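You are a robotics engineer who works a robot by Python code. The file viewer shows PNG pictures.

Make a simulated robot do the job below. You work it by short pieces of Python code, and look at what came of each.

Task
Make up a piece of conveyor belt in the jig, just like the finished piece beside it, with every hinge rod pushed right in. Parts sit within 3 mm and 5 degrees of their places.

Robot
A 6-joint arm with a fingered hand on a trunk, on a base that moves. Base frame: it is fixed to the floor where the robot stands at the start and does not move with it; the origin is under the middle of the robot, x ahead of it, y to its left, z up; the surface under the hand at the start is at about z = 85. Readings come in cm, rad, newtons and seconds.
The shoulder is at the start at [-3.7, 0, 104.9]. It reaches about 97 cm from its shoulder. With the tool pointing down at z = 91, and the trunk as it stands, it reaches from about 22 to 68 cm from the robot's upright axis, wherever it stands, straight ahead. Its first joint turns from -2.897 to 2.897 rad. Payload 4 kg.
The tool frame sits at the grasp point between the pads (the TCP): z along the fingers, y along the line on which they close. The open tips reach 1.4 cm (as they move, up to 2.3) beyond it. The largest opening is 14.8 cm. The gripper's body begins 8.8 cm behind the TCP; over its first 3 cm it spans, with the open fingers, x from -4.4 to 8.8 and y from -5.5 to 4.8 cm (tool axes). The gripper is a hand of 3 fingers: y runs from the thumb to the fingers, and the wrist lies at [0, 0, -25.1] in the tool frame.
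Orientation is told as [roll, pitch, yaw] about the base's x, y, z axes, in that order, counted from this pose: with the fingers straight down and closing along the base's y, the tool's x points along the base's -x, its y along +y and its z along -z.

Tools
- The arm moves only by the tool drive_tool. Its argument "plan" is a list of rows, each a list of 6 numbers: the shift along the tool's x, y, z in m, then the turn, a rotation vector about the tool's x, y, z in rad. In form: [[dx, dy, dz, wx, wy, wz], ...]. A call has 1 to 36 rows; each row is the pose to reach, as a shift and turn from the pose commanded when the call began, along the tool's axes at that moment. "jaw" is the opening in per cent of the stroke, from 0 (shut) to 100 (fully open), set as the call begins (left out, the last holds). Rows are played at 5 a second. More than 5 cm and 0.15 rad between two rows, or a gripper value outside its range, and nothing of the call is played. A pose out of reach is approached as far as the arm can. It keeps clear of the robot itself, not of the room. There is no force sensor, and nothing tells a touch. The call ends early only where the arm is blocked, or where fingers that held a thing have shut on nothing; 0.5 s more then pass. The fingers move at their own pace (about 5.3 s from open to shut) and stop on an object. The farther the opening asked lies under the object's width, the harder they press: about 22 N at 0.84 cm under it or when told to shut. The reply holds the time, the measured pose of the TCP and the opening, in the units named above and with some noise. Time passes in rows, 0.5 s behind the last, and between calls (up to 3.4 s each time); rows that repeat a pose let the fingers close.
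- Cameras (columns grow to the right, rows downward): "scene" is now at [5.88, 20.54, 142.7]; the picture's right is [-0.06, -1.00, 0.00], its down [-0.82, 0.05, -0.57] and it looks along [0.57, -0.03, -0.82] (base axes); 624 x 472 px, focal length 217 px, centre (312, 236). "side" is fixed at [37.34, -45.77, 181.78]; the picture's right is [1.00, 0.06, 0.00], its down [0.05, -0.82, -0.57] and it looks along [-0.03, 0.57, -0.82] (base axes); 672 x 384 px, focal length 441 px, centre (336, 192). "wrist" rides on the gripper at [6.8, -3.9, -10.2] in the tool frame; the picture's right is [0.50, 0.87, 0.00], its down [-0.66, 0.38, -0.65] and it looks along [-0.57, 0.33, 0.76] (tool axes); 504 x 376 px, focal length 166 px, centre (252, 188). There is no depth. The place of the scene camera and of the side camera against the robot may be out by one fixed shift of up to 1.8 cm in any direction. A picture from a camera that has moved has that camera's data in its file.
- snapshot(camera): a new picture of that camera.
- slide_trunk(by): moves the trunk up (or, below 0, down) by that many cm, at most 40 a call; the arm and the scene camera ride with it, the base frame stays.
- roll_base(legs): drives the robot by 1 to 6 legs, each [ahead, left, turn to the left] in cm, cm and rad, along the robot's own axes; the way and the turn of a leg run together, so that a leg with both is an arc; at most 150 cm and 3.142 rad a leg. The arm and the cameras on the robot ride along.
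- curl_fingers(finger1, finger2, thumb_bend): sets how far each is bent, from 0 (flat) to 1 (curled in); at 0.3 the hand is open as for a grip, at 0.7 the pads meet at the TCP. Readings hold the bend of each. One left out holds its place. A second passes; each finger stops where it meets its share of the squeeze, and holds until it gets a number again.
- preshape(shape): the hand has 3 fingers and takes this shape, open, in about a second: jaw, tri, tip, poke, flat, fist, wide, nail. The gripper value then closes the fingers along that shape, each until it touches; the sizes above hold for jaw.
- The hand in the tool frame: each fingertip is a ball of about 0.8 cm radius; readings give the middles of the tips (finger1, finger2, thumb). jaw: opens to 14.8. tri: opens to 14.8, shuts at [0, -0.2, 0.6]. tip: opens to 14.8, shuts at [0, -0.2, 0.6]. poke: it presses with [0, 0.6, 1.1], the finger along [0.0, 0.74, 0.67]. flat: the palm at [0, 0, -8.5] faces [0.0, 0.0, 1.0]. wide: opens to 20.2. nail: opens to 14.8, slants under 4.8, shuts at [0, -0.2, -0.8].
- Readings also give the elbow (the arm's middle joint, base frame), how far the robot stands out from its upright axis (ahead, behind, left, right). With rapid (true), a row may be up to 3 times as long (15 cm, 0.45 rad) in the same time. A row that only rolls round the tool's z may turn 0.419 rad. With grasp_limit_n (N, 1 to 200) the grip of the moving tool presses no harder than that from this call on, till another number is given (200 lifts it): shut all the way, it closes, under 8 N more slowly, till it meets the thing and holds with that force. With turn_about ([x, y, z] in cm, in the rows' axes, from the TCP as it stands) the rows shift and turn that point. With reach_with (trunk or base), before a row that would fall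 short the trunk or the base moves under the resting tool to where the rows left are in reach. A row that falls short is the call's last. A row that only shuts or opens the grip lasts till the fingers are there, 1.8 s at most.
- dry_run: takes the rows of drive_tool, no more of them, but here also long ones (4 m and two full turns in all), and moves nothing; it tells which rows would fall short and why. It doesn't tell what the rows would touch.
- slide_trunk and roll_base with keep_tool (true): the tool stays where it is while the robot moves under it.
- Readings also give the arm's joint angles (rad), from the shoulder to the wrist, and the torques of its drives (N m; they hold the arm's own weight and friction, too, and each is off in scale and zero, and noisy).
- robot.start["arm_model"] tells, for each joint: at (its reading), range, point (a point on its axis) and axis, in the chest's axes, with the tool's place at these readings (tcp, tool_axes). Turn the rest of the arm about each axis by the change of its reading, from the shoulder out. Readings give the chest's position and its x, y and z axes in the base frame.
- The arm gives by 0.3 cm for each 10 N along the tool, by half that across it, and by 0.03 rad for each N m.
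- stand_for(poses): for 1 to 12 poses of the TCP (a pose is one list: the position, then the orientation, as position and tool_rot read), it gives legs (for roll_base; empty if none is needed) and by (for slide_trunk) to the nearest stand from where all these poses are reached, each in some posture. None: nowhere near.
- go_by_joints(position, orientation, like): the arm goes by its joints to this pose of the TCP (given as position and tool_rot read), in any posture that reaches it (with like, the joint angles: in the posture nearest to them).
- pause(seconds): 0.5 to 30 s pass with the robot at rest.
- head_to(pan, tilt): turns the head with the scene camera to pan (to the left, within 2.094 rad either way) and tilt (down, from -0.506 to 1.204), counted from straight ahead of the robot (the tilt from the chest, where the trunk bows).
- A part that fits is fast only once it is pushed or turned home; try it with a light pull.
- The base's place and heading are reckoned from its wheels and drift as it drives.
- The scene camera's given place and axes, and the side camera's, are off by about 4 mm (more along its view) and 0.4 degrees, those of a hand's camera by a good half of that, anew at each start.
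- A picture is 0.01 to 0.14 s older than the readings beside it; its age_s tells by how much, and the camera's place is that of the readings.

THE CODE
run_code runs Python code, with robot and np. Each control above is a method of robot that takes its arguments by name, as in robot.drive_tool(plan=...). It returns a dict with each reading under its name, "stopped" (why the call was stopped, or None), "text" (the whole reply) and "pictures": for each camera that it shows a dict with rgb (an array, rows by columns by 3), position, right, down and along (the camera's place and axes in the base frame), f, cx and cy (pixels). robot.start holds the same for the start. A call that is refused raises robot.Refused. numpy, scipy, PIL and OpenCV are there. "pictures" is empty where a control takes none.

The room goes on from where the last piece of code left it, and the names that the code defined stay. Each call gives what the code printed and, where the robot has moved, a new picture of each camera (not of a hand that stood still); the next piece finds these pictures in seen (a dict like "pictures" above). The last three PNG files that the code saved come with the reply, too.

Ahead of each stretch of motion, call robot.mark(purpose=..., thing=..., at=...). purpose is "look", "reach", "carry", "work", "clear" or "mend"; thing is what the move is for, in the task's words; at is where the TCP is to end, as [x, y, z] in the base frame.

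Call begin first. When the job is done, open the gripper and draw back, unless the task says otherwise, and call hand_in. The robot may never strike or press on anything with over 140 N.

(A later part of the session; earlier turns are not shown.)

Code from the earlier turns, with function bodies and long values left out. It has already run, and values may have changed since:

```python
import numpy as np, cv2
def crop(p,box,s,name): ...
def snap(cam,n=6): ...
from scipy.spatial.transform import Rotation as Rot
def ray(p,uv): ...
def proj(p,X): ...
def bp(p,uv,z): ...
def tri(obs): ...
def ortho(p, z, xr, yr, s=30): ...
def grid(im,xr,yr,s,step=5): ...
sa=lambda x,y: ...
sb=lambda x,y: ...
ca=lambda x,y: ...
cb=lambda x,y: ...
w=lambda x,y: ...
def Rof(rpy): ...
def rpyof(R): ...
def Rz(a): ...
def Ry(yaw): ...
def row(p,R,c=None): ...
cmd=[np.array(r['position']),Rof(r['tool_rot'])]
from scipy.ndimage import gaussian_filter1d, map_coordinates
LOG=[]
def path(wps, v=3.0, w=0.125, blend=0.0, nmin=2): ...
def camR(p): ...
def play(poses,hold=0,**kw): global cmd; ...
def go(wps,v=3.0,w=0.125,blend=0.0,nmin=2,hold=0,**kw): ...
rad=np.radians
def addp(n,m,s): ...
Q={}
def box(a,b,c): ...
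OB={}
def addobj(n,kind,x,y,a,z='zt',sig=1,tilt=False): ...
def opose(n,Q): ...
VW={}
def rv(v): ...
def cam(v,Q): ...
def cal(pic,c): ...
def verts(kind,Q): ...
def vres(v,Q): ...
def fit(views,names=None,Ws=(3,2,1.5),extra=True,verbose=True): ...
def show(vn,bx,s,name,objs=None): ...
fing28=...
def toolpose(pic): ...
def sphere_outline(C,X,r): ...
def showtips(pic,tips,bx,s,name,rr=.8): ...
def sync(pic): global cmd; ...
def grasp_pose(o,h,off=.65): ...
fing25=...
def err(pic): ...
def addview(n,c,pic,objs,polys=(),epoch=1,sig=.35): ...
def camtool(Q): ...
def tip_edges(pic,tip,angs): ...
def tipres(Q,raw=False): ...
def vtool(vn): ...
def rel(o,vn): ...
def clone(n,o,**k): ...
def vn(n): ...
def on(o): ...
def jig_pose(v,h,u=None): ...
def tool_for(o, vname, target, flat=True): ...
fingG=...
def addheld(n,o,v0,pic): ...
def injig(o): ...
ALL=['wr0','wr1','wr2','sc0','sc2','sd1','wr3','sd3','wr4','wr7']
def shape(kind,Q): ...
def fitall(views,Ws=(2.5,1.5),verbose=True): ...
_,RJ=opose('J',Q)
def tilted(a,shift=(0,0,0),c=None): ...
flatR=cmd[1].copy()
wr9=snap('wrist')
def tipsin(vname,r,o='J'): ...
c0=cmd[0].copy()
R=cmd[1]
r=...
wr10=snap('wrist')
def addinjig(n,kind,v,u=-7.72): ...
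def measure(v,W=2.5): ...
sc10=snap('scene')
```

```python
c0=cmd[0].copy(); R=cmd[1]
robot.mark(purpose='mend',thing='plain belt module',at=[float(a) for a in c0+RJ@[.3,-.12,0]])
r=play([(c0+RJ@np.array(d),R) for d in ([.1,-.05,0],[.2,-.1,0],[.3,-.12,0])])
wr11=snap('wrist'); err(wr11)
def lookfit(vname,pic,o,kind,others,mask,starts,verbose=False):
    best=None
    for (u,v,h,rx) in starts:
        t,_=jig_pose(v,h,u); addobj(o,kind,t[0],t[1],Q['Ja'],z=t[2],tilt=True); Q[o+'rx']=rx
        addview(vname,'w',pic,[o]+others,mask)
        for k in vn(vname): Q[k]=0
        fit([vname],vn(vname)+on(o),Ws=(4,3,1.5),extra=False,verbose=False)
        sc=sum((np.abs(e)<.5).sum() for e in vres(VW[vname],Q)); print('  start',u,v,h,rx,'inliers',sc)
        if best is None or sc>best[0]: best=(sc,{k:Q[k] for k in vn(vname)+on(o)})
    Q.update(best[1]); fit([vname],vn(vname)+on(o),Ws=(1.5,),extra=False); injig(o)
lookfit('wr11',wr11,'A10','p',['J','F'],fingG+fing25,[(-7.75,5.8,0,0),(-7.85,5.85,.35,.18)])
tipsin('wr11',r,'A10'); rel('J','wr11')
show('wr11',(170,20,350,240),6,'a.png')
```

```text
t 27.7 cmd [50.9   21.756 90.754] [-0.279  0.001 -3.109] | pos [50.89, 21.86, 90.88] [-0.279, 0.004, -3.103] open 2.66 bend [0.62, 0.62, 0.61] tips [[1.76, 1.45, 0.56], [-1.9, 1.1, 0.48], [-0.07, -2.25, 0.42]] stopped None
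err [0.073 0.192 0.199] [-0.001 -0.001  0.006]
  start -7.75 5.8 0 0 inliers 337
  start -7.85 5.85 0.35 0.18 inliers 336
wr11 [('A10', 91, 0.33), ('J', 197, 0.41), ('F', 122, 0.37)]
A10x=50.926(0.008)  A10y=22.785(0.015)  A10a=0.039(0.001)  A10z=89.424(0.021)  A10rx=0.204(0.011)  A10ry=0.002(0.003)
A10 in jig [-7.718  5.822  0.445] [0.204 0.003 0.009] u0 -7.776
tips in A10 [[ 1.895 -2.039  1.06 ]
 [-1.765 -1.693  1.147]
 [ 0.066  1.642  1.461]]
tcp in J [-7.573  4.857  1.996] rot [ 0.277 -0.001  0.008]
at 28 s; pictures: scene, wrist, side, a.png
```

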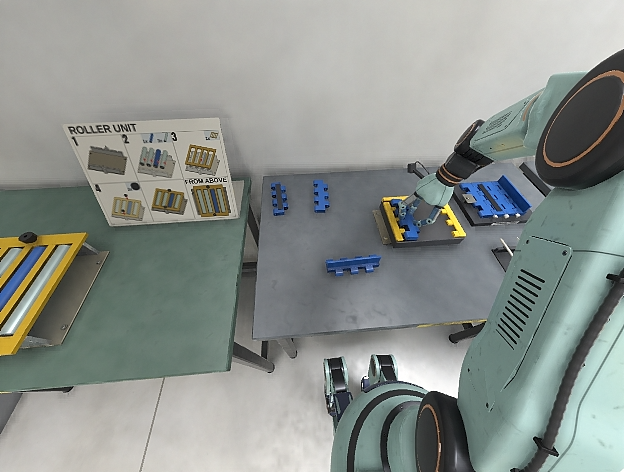

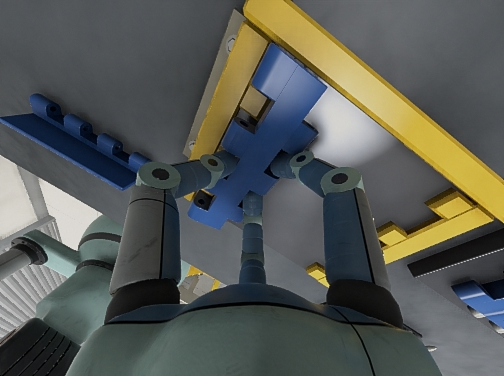

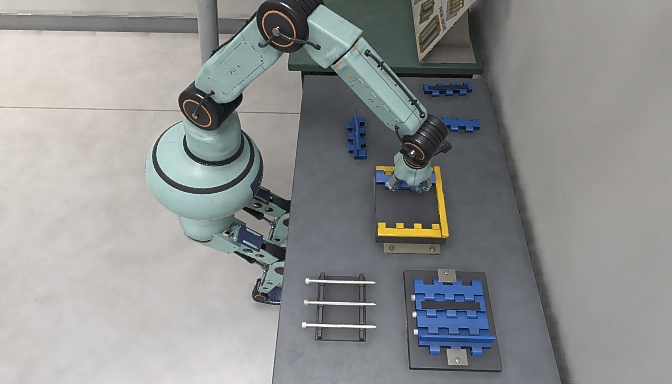

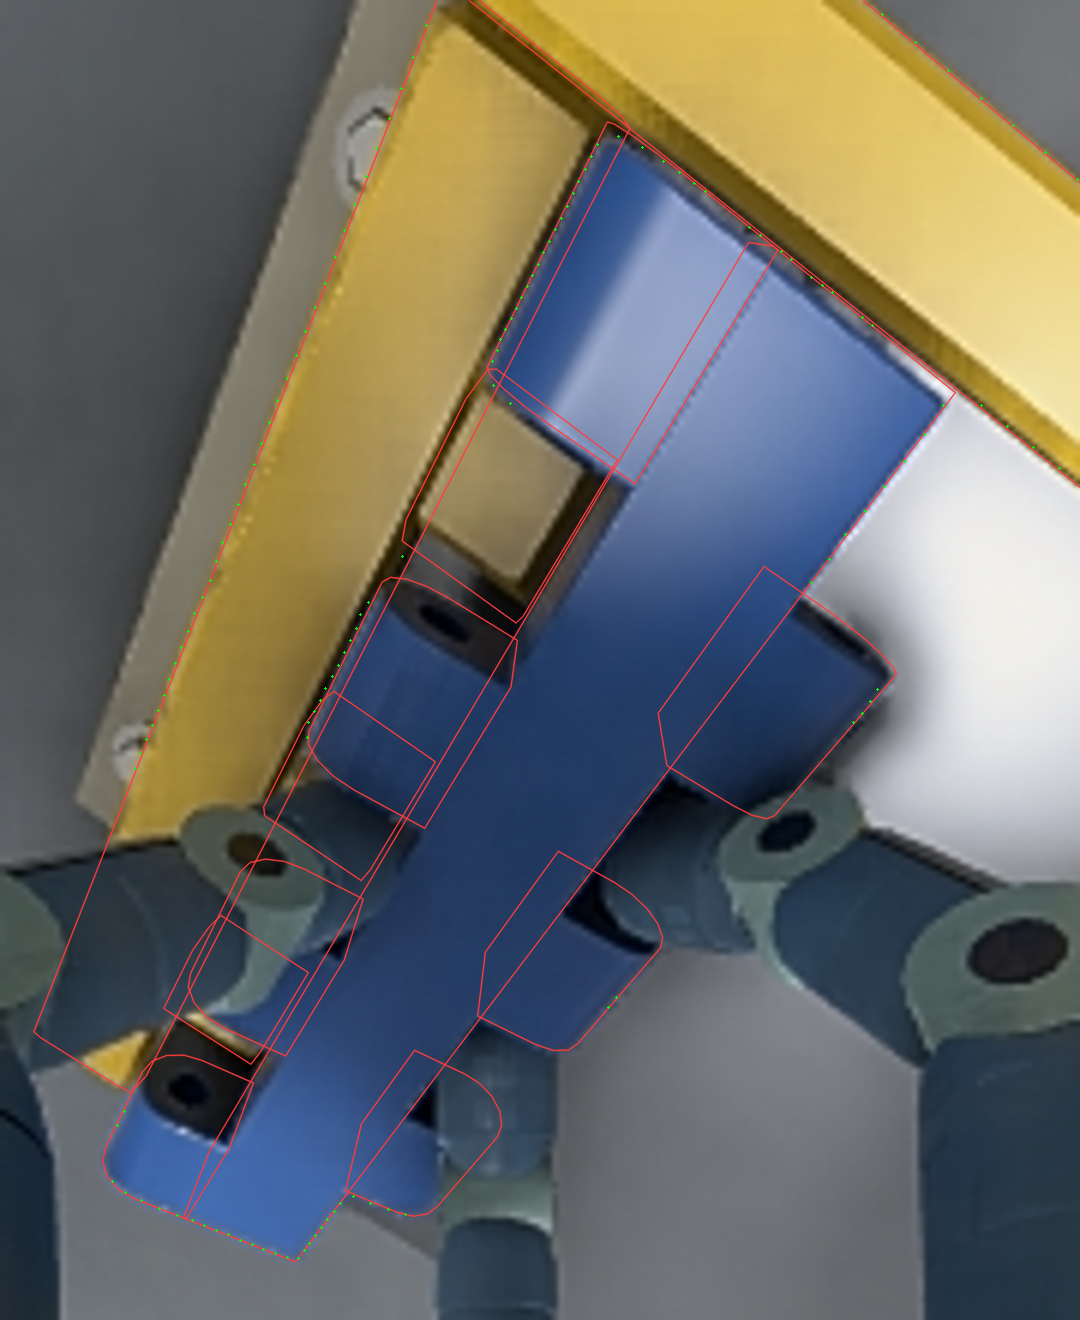

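```python
r=go([tilted(-.12,(0.03,-.05,-.03))],w=.06)
r=robot.curl_fingers(finger1=.617,finger2=.617,thumb_bend=.57); print(r['bend'],r['fingertips'],r['position'],r['stopped'])
wr12=snap('wrist'); err(wr12)
lookfit('wr12',wr12,'A11','p',['J','F'],fingG+fing25+fing28,[(-7.8,5.75,0,0),(-7.85,5.8,.2,.1)])
tipsin('wr12',r,'A11'); rel('J','wr12')
show('wr12',(170,20,350,240),6,'a.png')
```

```text
t 29.0 cmd [50.929 21.801 90.604] [-0.159  0.    -3.109] | pos [50.98, 21.9, 90.78] [-0.158, 0.007, -3.098] open 2.7 bend [0.62, 0.62, 0.61] tips [[1.74, 1.64, 0.63], [-1.9, 1.1, 0.48], [-0.07, -2.25, 0.42]] stopped None
[0.63, 0.6, 0.56] [[1.97, 0.96, 0.39], [-2.08, 1.61, 0.48], [-0.08, -3.28, 0.48]] [50.97, 21.65, 90.8] None
err [ 0.075 -0.144  0.215] [-0.003 -0.002  0.008]
  start -7.8 5.75 0 0 inliers 330
  start -7.85 5.8 0.2 0.1 inliers 330
wr12 [('A11', 119, 0.37), ('J', 195, 0.38), ('F', 92, 0.44)]
A11x=51.036(0.008)  A11y=22.715(0.015)  A11a=0.040(0.002)  A11z=88.928(0.025)  A11rx=0.014(0.012)  A11ry=0.002(0.004)
A11 in jig [-7.611  5.749 -0.051] [0.014 0.002 0.01 ] u0 -7.776
tips in A11 [[ 2.031 -1.9    1.373]
 [-2.018 -2.529  1.17 ]
 [-0.021  2.311  1.869]]
tcp in J [-7.538  4.719  1.818] rot [ 0.155 -0.003  0.01 ]
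at 30 s; pictures: scene, wrist, side, a.png
```

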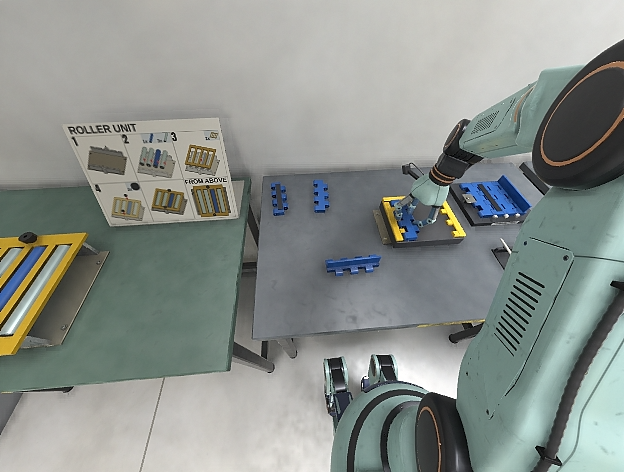

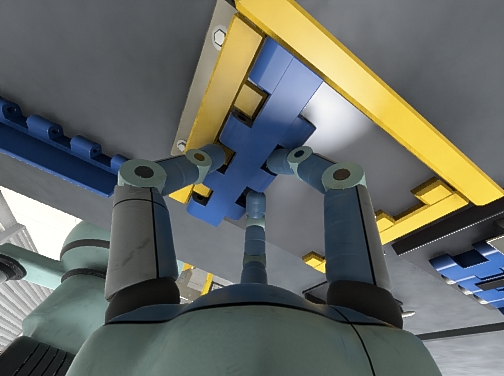

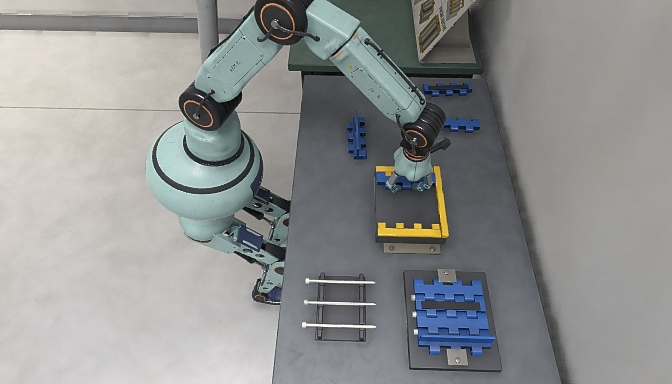

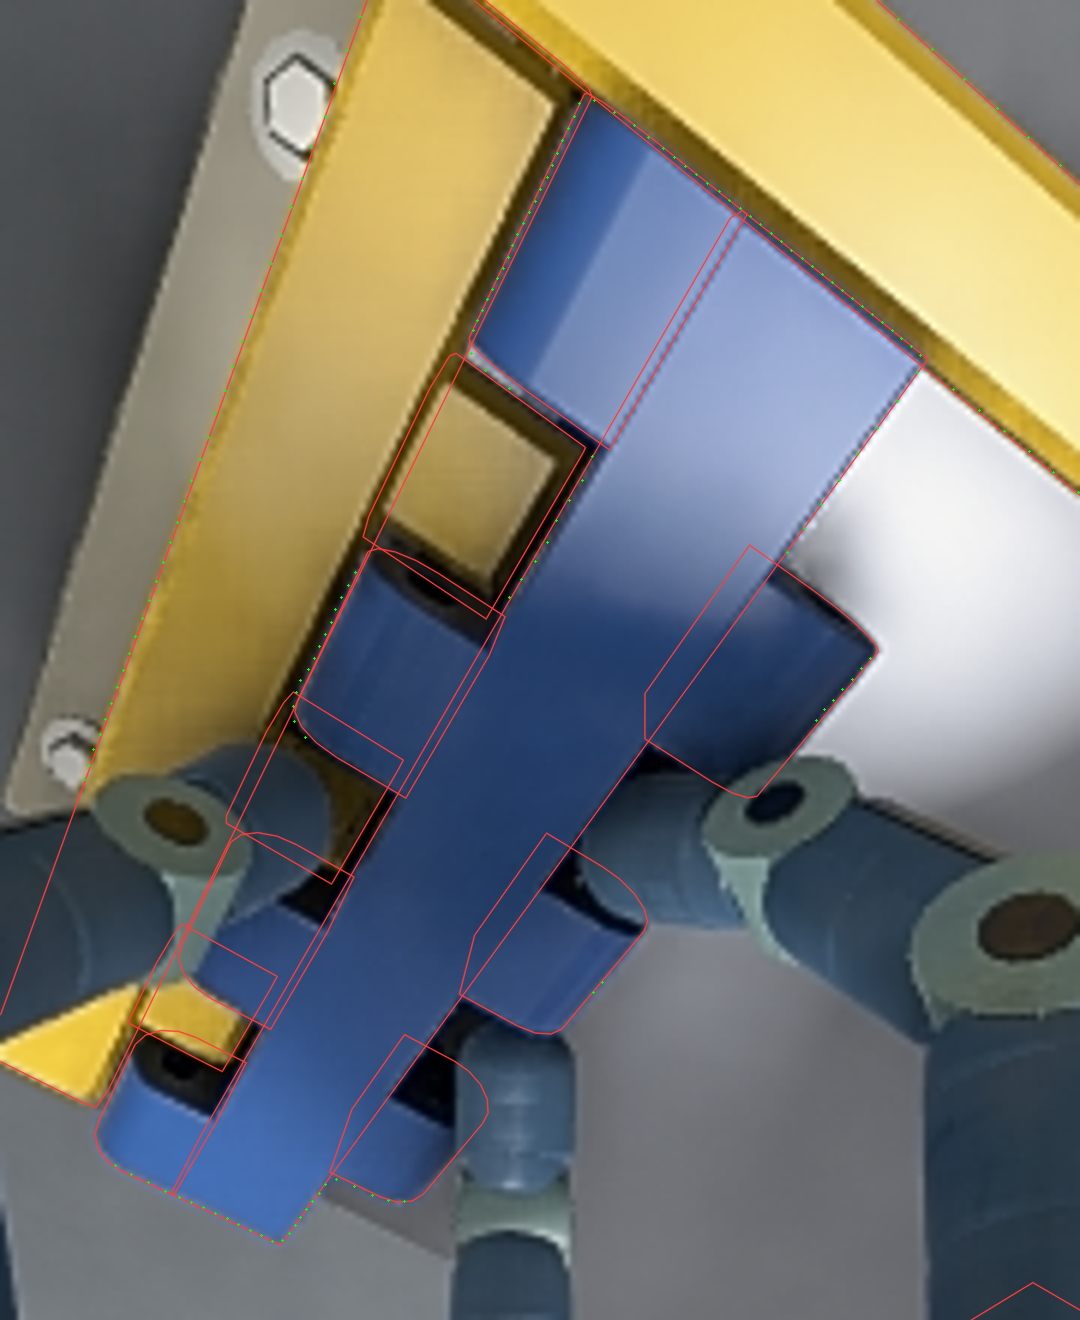

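```python
Ct=camtool(Q)
for nm,uv,wd in (('distal',(204.75,158.75),.9),('mid',(152.5,172.75),1.0)):
    d=ray(Ct,uv); print(nm,Ct['position']+d*(wd-Ct['position'][0])/d[0])
g=grasp_pose('G',3.7,off=.55); g=(g[0]-[.08,0,0],Rz(-.006)@g[1]); print(g[0],rpyof(g[1]))
Rm=Rz(.02)@flatR
P=path([(cmd[0]+[0,-.1,3.2],cmd[1]),(cmd[0]+[4,11,3.2],Rm),(g[0]+[-2,-5,2.0],g[1]),g],v=3.2,blend=.5)
print(len(P),[np.round(p,1) for p,_ in P[:5]])
g2=(g[0]-[0,0,2.1],g[1])
print(robot.dry_run(plan=[row(*a) for a in P+[g2]])['text'])
```

```text
distal [ 0.9   -3.856 -1.507]
mid [ 1.    -5.619 -4.307]
[66.068 62.244 88.676] [ 0.     0.    -3.028]
17 [array([50.9, 21.8, 91.6]), array([51.1, 22.1, 93.3]), array([52. , 24.6, 93.8]), array([53. , 27.5, 93.8]), array([54.1, 30.5, 93.8])]
every row is in reach
fingertips at the last pose, as now bent (base frame): [[68.0, 61.7, 86.2], [64.0, 60.6, 86.0], [65.5, 65.7, 86.0]]
at 30 s; pictures: scene, wrist, side
```

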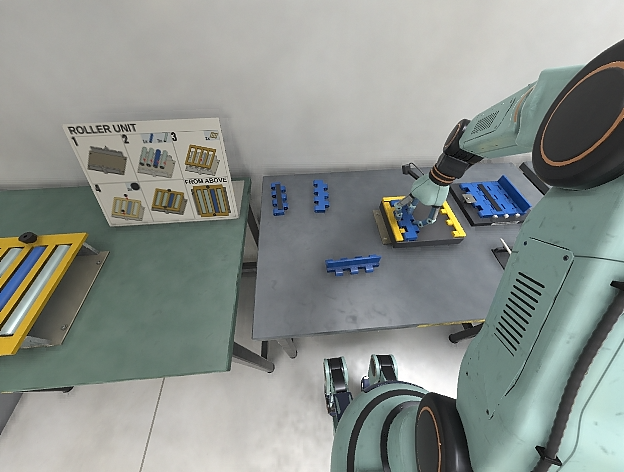

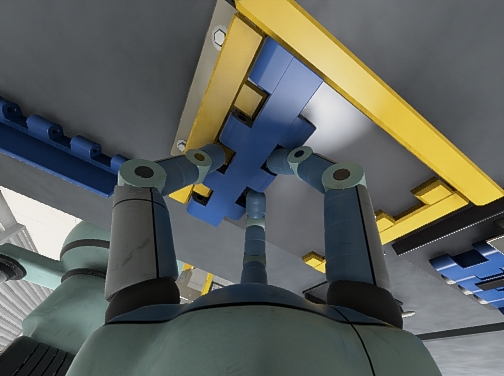

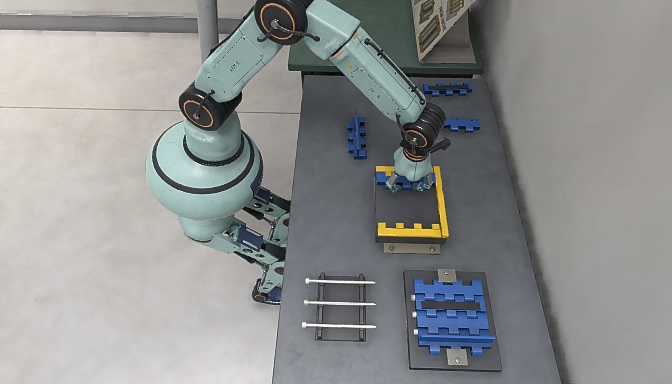

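```python
fl=lambda p:[round(float(a),2) for a in p]
robot.mark(purpose='clear',thing='plain belt module',at=fl(cmd[0]+[0,-.1,2.4]))
r=play([(cmd[0]+d,cmd[1]) for d in ([0,0,.4],[0,-.05,1.2],[0,-.1,2.4])])
print(r['joint torques'])
wr13=snap('wrist'); err(wr13)
lookfit('wr13',wr13,'A12','p',['J','F'],fingG+fing25+fing28,[(-7.65,5.75,0,0)])
if abs(Q['A12z']-Q['Jz'])<.15:
    robot.mark(purpose='reach',thing='rubber-topped belt module',at=fl(g2[0]))
    r=go([(cmd[0]+[4,11,.6],Rm),(g[0]+[-2,-5,2.0],g[1]),g],v=3.2,blend=.7,jaw=25)
    print(r['joint angles'],r['chest position'],r['trunk travel left (down, up)'])
    wr14=snap('wrist'); err(wr14); sd14=snap('side'); sc14=snap('scene')
```

```text
t 31.0 cmd [50.929 21.701 93.004] [-0.159  0.    -3.109] | pos [51.01, 21.74, 92.9] [-0.158, 0.005, -3.1] open 3.54 bend [0.61, 0.62, 0.56] tips [[1.98, 1.29, 0.58], [-2.04, 1.11, 0.46], [0.0, -3.24, 0.6]] stopped None
[1.43, -17.78, 0.15, -6.42, 0.17, 0.14, -0.02]
err [0.144 0.093 0.046] [-0.001 -0.004  0.008]
  start -7.65 5.75 0 0 inliers 386
wr13 [('A12', 132, 0.33), ('J', 199, 0.34), ('F', 115, 0.34)]
A12x=51.044(0.010)  A12y=22.807(0.018)  A12a=0.030(0.002)  A12z=88.993(0.026)  A12rx=0.023(0.013)  A12ry=-0.004(0.005)
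A12 in jig [-7.601  5.841  0.013] [ 0.023 -0.004 -0.   ] u0 -7.776
t 34.6 cmd [66.068 62.244 88.676] [ 0.     0.    -3.028] | pos [65.93, 62.46, 88.61] [0.001, 0.0, -3.018] open 3.76 bend [0.6, 0.6, 0.6] tips [[2.26, 1.31, 0.63], [-2.33, 1.29, 0.57], [0.03, -2.57, 0.62]] stopped None
[-0.426, 1.047, 0.0, 0.494, -0.077, 1.438, 1.883] [-2.11, 33.8, 105.51] [-20.1, 11.6]
err [-0.085  0.392 -0.103] [-0.002  0.     0.01 ]
at 35 s; pictures: scene, wrist, side
```

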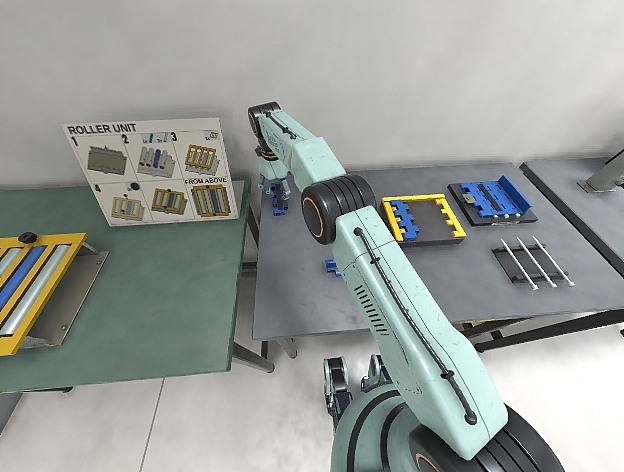

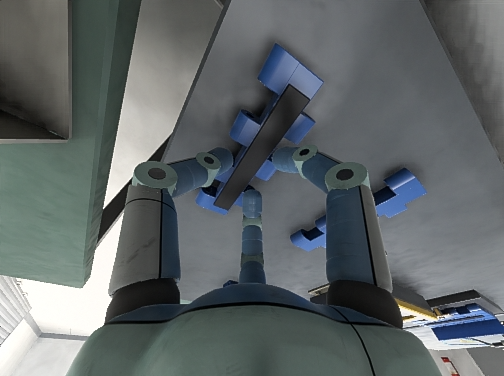

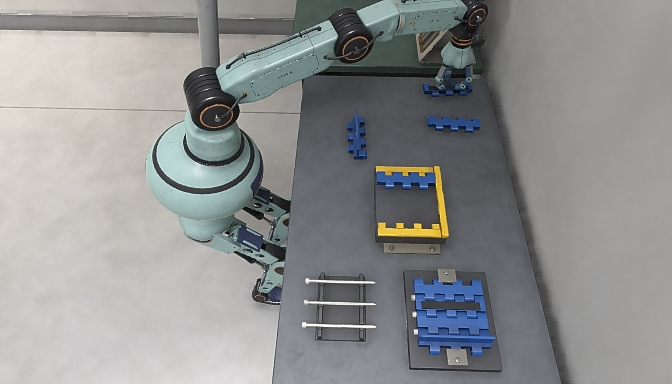

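```python
RUB=[6.4,.85,.45]
def rubmask(o,C,grow=.12):
    t,R=opose(o,Q); X=box((-RUB[0]-grow,RUB[0]+grow),(-RUB[1]-grow,RUB[1]+grow),(Q['T'],Q['T']+RUB[2]))@R.T+t
    return [cv2.convexHull(proj(C,X).astype(np.float32))[:,0]]
clone('G2','G')
addview('wr14','w',wr14,['G2','B'],fing25+rubmask('G',cal(wr14,'w'),.2))
fit(['wr14'],vn('wr14')+on('G2'),Ws=(4,3,1.5),extra=False); rel('G2','wr14'); rel('G','wr14')
addview('wr14','w',wr14,['G','B'],fing25+rubmask('G2',cam(VW['wr14'],Q)))
addinjig('M1','p',5.8,-7.63); VW['wr13']['objs']=['M1','J','F']
addview('sd14','s',sd14,['M1','J'])
addview('sc14','c',sc14,['M1','J'],[[(340,180),(385,205),(400,250),(380,260)]])
ALL+=['wr13','wr14','sd14','sc14']
fitall(ALL,Ws=(4,2.5,1.5)); rel('G','wr14'); injig('M1'); print(vtool('wr14')[0]-cmd[0])
show('wr14',(170,20,440,270),5,'a.png')
C=cam(VW['wr14'],Q); print(rubmask('G',C,0))
```

```text
wr14 [('G2', 111, 0.26), ('B', 74, 0.24)]
G2x=66.060(0.019)  G2y=62.737(0.028)  G2a=0.119(0.002)
tcp in G2 [ 0.023 -0.203  3.711] rot [-0.004  0.     0.004]
tcp in G [-0.005 -0.253  3.711] rot [-0.004  0.     0.004]
wr0 [('A', 102, 0.39), ('F', 59, 0.19), ('J', 84, 0.13)]
wr1 [('A', 102, 0.37), ('F', 59, 0.27), ('J', 83, 0.15)]
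wr2 [('A', 145, 0.36), ('J', 216, 0.17)]
sc0 [('A', 48, 0.52), ('B', 14, 0.1), ('G', 15, 0.19), ('F', 34, 0.15), ('J', 57, 0.18)]
sc2 [('A', 22, 0.21), ('B', 15, 0.14), ('G', 15, 0.34), ('F', 45, 0.21), ('J', 117, 0.17)]
sd1 [('A', 38, 0.15), ('B', 40, 0.15), ('G', 34, 0.28), ('F', 24, 0.21), ('J', 174, 0.22)]
wr3 [('A2', 73, 0.21), ('J', 126, 0.28)]
sd3 [('A2', 32, 0.15), ('F', 24, 0.23), ('B', 40, 0.14), ('G', 34, 0.28)]
wr4 [('A2', 153, 0.27), ('J', 90, 0.28)]
wr7 [('A5', 122, 0.25), ('J', 263, 0.33), ('F', 92, 0.43)]
wr13 [('M1', 134, 0.39), ('J', 203, 0.35), ('F', 114, 0.3)]
wr14 [('G', 114, 0.26), ('B', 74, 0.22)]
sd14 [('M1', 53, 0.19), ('J', 145, 0.19)]
sc14 [('M1', 28, 0.39), ('J', 80, 0.23)]
wp0=-0.043(0.017)  wr0=0.0003(0.0009)  wp1=-0.041(0.022)  wr1=-0.0012(0.0009)  wp2=-0.050(0.047)  wr2=-0.0045(0.0009)  wbiasb=-0.066(0.057)  wbiasy=0.206(0.059)  cp0=0.792(0.117)  cr0=-0.0010(0.0017)  cp1=0.811(0.126)  cr1=-0.0034(0.0015)  cp2=-0.102(0.104)  cr2=-0.0008(0.0013)  cbiasb=-0.046(0.037)  cbiasy=0.188(0.046)  sp0=-0.316(0.204)  sr0=0.0022(0.0013)  sp1=0.389(0.154)  sr1=-0.0023(0.0017)  sp2=-0.367(0.170)  sr2=-0.0027(0.0011)  sbiasb=-0.092(0.032)  sbiasy=0.148(0.052)  q=2.176(0.004)  kw=2.065(0.016)  hp=1.952(0.011)  T=1.476(0.020)  bh=1.048(0.008)  hl=7.585(0.012)  fw=0.339(0.025)  fh=4.365(0.027)  zt=85.019(0.052)  jtf=1.538(0.011)  jhf=1.227(0.021)  jcf=0.135(0.040)  jVi=8.503(0.018)  jVo=10.502(0.018)  jhe=0.760(0.060)  jLw=15.235(0.032)  jtw=2.015(0.034)  jVt=6.938(0.015)  jht=0.736(0.038)  jct=0.321(0.054)  ju0=-7.764(0.019)  ox=0.168(0.077)  oy=0.061(0.089)  oa=0.0032(0.0013)  Ax=28.963(0.033)  Ay=17.093(0.036)  Aa=1.521(0.002)  Bx=66.433(0.052)  By=47.644(0.051)  Ba=-0.021(0.003)  Gx=65.968(0.057)  Gy=62.819(0.059)  Ga=0.120(0.002)  Fx=37.684(0.035)  Fy=40.548(0.040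)  Fa=-1.497(0.002)  Jx=58.797(0.039)  Jy=17.266(0.038)  Ja=0.031(0.001)  Jz=88.983(0.053)  A2x=30.830(0.036)  A2y=9.062(0.040)  A2a=1.517(0.002)  rt=0.877(0.010)  A5x=51.146(0.034)  A5y=21.020(0.037)  A5a=0.025(0.002)  A5z=90.818(0.059)  A5rx=-0.026(0.011)  A5ry=0.012(0.003)  jce=0.224(0.070)  M1x=51.006(0.034)  M1y=22.813(0.035)  M1a=0.034(0.002)
tcp in G [ 0.019 -0.213  3.662] rot [-0.004  0.001  0.003]
M1 in jig [-7.614  5.787  0.   ] [0.    0.    0.002] u0 -7.764
[-0.056  0.366  0.005]
[array([[311.045,  99.801],
       [227.763, 212.063],
       [213.029, 206.653],
       [213.777, 203.547],
       [289.233,  83.114],
       [309.252,  98.091]], dtype=float32)]
at 35 s; pictures: a.png
```

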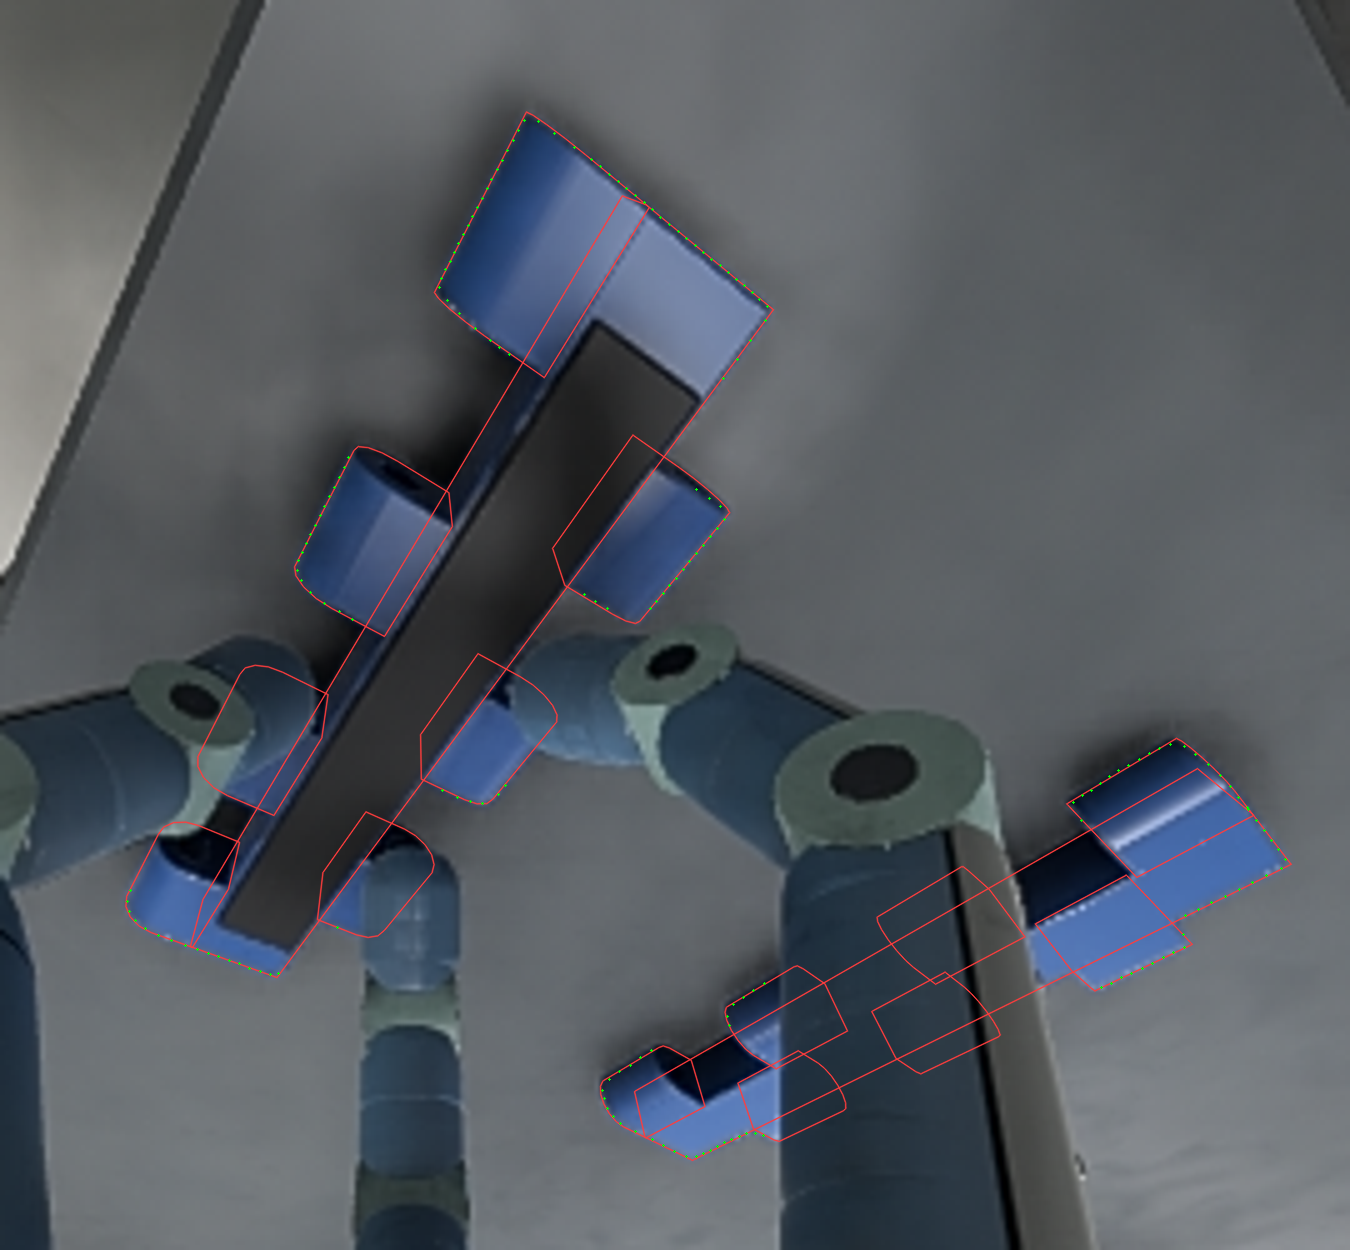

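```python
RUB[:]=[6.1,.92,.3]
c=np.array([29,17.2,0]); cmd=[Rz(.006)@(cmd[0]-c)+c+[.12,-.09,-.02],Rz(.006)@cmd[1]]
_,Ro=opose('G',Q); c0=cmd[0].copy(); R=cmd[1]
r=play([(c0+Ro@np.array(d),R) for d in ([0,-.2,-.2],[0,-.35,-.6],[0,-.36,-1.1],[0,-.36,-1.5])])
wr15=snap('wrist'); err(wr15)
clone('G3','G')
addview('wr15','w',wr15,['G3','B'],fing25+rubmask('G',cal(wr15,'w'),.2))
fit(['wr15'],vn('wr15')+on('G3'),Ws=(4,3,1.5),extra=False); rel('G3','wr15'); tipsin('wr15',r,'G3')
```

```text
t 35.7 cmd [65.96  62.018 87.156] [ 0.     0.    -3.022] | pos [65.86, 61.93, 87.17] [0.001, 0.002, -3.018] open 3.76 bend [0.6, 0.6, 0.6] tips [[2.26, 1.31, 0.63], [-2.33, 1.29, 0.57], [0.03, -2.57, 0.62]] stopped None
err [-0.079  0.021  0.005] [-0.003 -0.     0.004]
wr15 [('G3', 121, 0.25), ('B', 76, 0.19)]
G3x=65.897(0.018)  G3y=62.791(0.027)  G3a=0.114(0.002)
tcp in G3 [ 0.017 -0.714  2.126] rot [-0.003 -0.     0.01 ]
tips in G3 [[ 2.29  -2.003  1.501]
 [-2.3   -2.03   1.559]
 [ 0.021  1.854  1.499]]
at 36 s; pictures: scene, wrist, side
```

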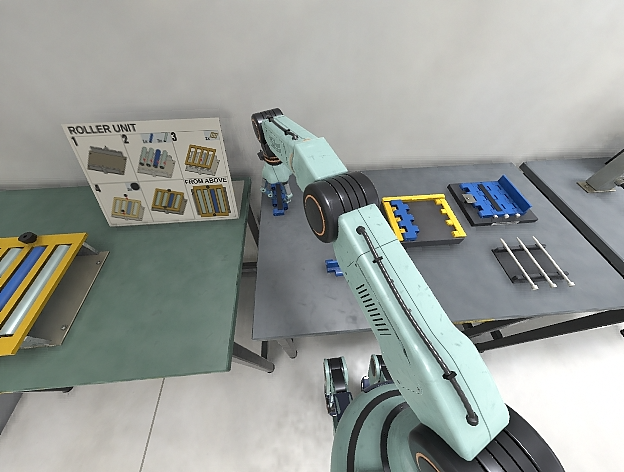

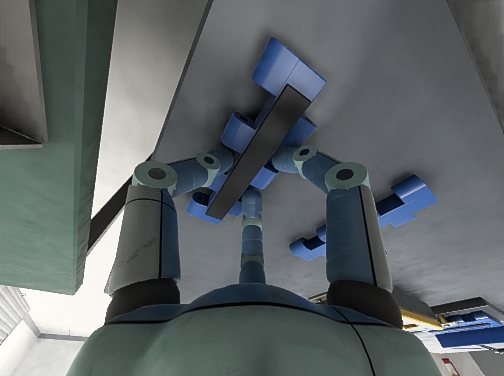

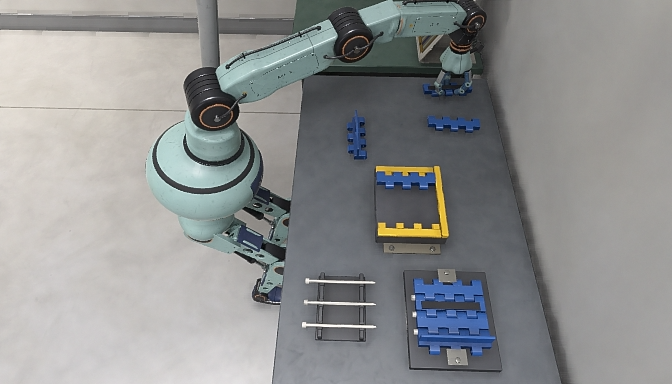

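```python
r=play([(cmd[0]+Ro@[0,.05,-.46],cmd[1])],jaw=22)
r=play([(cmd[0]+Ro@[0,.08,0],cmd[1])],hold=2,jaw=12,grasp_limit_n=14)
wr16=snap('wrist'); err(wr16)
clone('G4','G3',z=Q['zt'],tilt=True)
addview('wr16','w',wr16,['G4','B'],fingG+rubmask('G3',cal(wr16,'w'),.2))
fit(['wr16'],vn('wr16')+on('G4'),Ws=(4,3,1.5),extra=False); rel('G4','wr16'); tipsin('wr16',r,'G4')
```

```text
t 36.4 cmd [65.954 62.068 86.696] [ 0.     0.    -3.022] | pos [65.89, 62.01, 86.76] [0.001, 0.002, -3.018] open 3.4 bend [0.65, 0.65, 0.61] tips [[1.7, 0.92, 0.31], [-1.68, 1.02, 0.3], [0.04, -2.17, 0.49]] stopped None
t 37.5 cmd [65.945 62.147 86.696] [ 0.     0.    -3.022] | pos [65.96, 62.16, 86.78] [0.001, 0.002, -3.019] open 3.12 bend [0.65, 0.65, 0.62] tips [[1.6, 0.95, 0.36], [-1.56, 0.97, 0.45], [0.04, -2.17, 0.49]] stopped None
err [-0.027  0.063  0.075] [-0.001 -0.002  0.004]
wr16 [('G4', 113, 0.23), ('B', 70, 0.19)]
G4x=65.892(0.018)  G4y=62.764(0.034)  G4a=0.110(0.002)  G4z=85.059(0.030)  G4rx=-0.004(0.010)  G4ry=-0.002(0.003)
tcp in G4 [ 0.047 -0.578  1.8  ] rot [0.003 0.001 0.014]
tips in G4 [[ 1.66  -1.505  1.436]
 [-1.5   -1.568  1.349]
 [ 0.057  1.594  1.316]]
at 37 s; pictures: scene, wrist, side
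```

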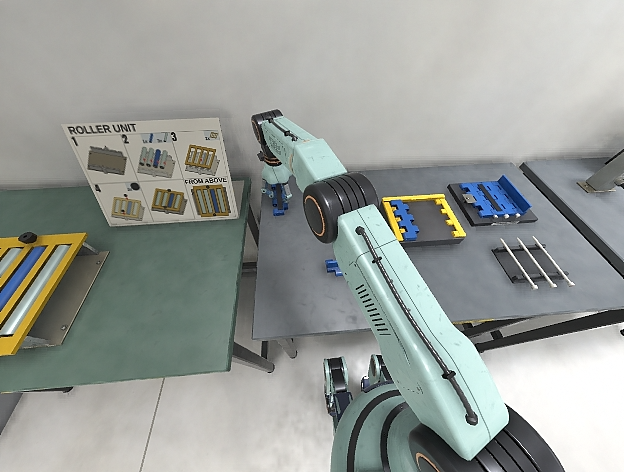

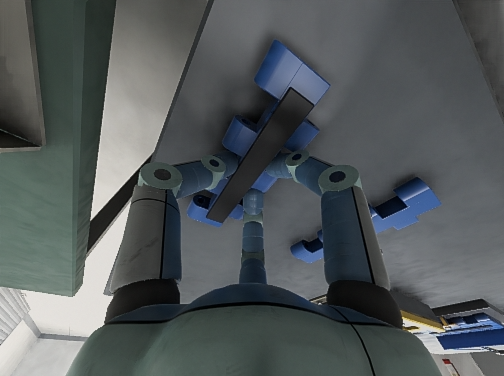

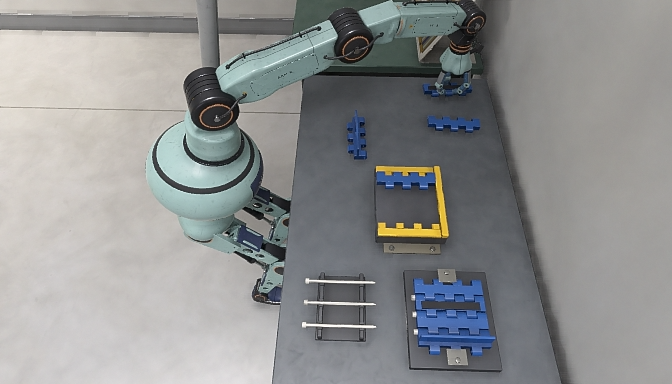

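```python
_,RJ=opose('J',Q)
g=tool_for('G4','wr16',jig_pose(1.93-2.35,1.6,-7.85))
robot.mark(purpose='carry',thing='rubber-topped belt module',at=fl(g[0]-[0,0,1.6]))
r=play([(cmd[0]+d,cmd[1]) for d in ([0,0,.4],[-.1,-.1,1.2])])
wr17=snap('wrist',3); err(wr17)
addheld('G5','G4','wr16',wr17)
addview('wr17','w',wr17,['G5','B'],fingG+rubmask('G5',cal(wr17,'w'),.2))
fit(['wr17'],vn('wr17')+on('G5'),Ws=(4,3,1.5),extra=False); rel('G5','wr17'); tipsin('wr17',r,'G5')
if Q['G5z']-Q['zt']>.95 and abs(Q['G5rx'])<.08 and abs(Q['G5ry'])<.04:
    g=tool_for('G5','wr17',jig_pose(1.93-2.35,1.6,-7.85))
    r=go([(cmd[0]+[-2.2,-4,2.8],cmd[1]),([56.5,34,93.8],g[1]),(g[0]+[.3,1.5,1.3],g[1]),g],v=3,blend=.7)
    wr18=snap('wrist'); err(wr18)
    addheld('G6','G5','wr17',wr18)
    addview('wr18','w',wr18,['G6','M1','J','F'],fingG+rubmask('G6',cal(wr18,'w'),.2))
    fit(['wr18'],vn('wr18')+on('G6'),Ws=(4,3,1.5),extra=False); rel('G6','wr18'); injig('G6'); print(vtool('wr18')[0]-cmd[0])
    show('wr18',(120,0,440,260),4,'a.png')
```

```text
t 38.4 cmd [65.845 62.047 87.896] [ 0.     0.    -3.022] | pos [65.79, 61.98, 87.81] [0.001, 0.002, -3.018] open 3.11 bend [0.65, 0.65, 0.61] tips [[1.6, 0.95, 0.36], [-1.56, 0.97, 0.45], [0.04, -2.17, 0.49]] stopped None
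err [ 0.017 -0.006  0.053] [-0.002 -0.002  0.003]
wr17 [('G5', 114, 0.19), ('B', 69, 0.18)]
G5x=65.809(0.019)  G5y=62.691(0.033)  G5a=0.112(0.002)  G5z=86.117(0.031)  G5rx=-0.017(0.010)  G5ry=-0.012(0.003)
tcp in G5 [ 0.054 -0.621  1.811] rot [0.016 0.011 0.012]
tips in G5 [[ 1.661 -1.546  1.419]
 [-1.499 -1.603  1.363]
 [ 0.063  1.556  1.355]]
t 42.6 cmd [50.952 15.951 92.361] [ 0.     0.    -3.102] | pos [50.93, 15.84, 92.25] [-0.002, -0.001, -3.1] open 3.09 bend [0.65, 0.65, 0.61] tips [[1.69, 0.92, 0.4], [-1.52, 0.98, 0.37], [-0.06, -2.36, 0.47]] stopped None
err [-0.001 -0.091 -0.121] [0.001 0.001 0.002]
wr18 [('G6', 111, 0.27), ('M1', 112, 0.36), ('J', 199, 0.38), ('F', 61, 0.7)]
G6x=51.083(0.008)  G6y=16.501(0.015)  G6a=0.029(0.002)  G6z=90.422(0.020)  G6rx=-0.027(0.011)  G6ry=0.002(0.003)
tcp in G6 [ 0.046 -0.712  1.826] rot [ 0.03  -0.002  0.012]
G6 in jig [-7.734 -0.524  1.439] [-0.027  0.003 -0.003] u0 -7.764
[ 0.201 -0.111 -0.095]
at 43 s; pictures: scene, wrist, side, a.png
```

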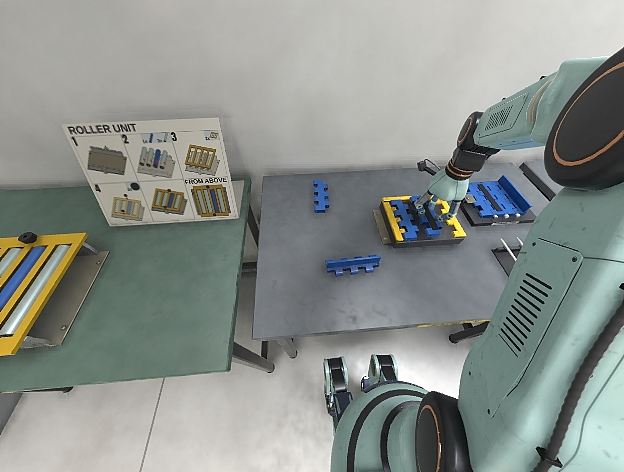

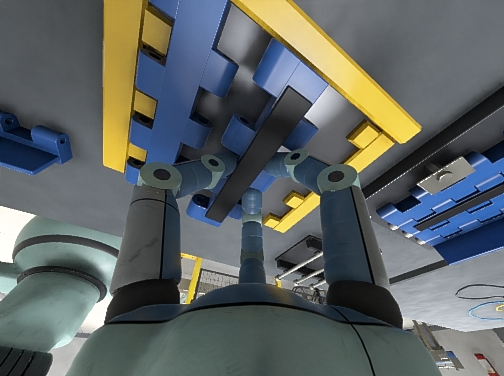

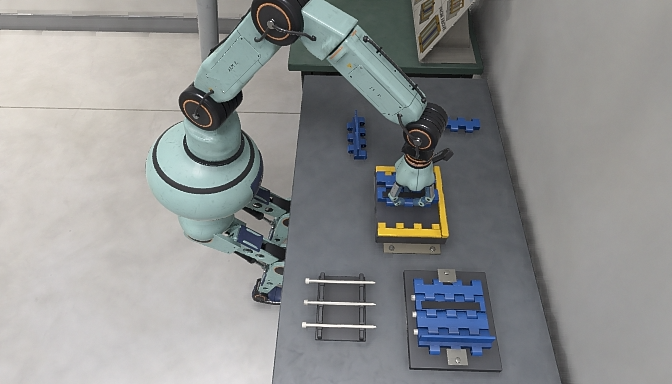

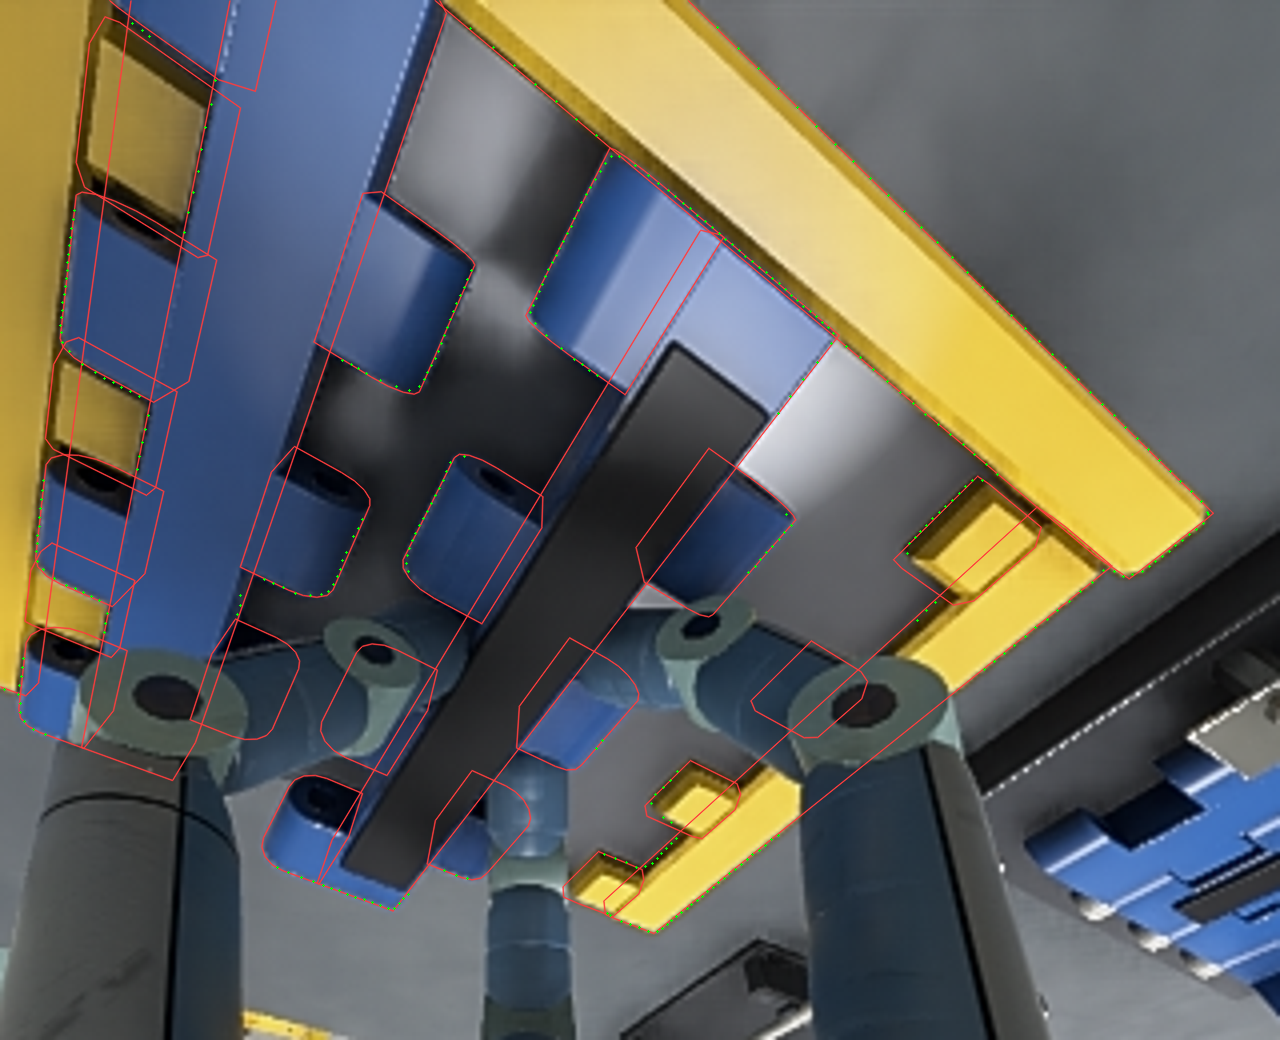

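```python
g=tool_for('G6','wr18',jig_pose(-.2,0.02,-7.62)); print(g[0]-cmd[0])
r=go([(g[0]+RJ@[-.1,0,.5],g[1]),g],v=.7)
wr19=snap('wrist'); err(wr19)
addheld('G7','G6','wr18',wr19)
addview('wr19','w',wr19,['G7','M1','J','F'],fingG+rubmask('G7',cal(wr19,'w'),.2))
fit(['wr19'],vn('wr19')+on('G7'),Ws=(4,3,1.5),extra=False); rel('G7','wr19'); injig('G7'); print(vtool('wr19')[0]-cmd[0])
crop(wr19,(180,0,360,160),7,'a.png')
```

```text
[ 0.105  0.328 -1.419]
t 44.0 cmd [51.057 16.279 90.942] [ 0.   0.  -3.1] | pos [51.09, 16.23, 90.89] [0.0, -0.001, -3.102] open 3.08 bend [0.65, 0.65, 0.61] tips [[1.69, 0.92, 0.4], [-1.58, 0.81, 0.36], [-0.06, -2.36, 0.47]] stopped None
err [-0.008 -0.125  0.102] [0.001 0.001 0.   ]
wr19 [('G7', 108, 0.29), ('M1', 93, 0.42), ('J', 217, 0.38), ('F', 52, 0.77)]
G7x=51.149(0.007)  G7y=16.877(0.015)  G7a=0.032(0.002)  G7z=89.020(0.020)  G7rx=-0.030(0.011)  G7ry=0.003(0.003)
tcp in G7 [ 0.035 -0.722  1.853] rot [ 0.031 -0.002  0.009]
G7 in jig [-7.656 -0.15   0.037] [-0.03   0.003  0.001] u0 -7.764
[ 0.154 -0.067 -0.049]
at 44 s; pictures: scene, wrist, side, a.png
```

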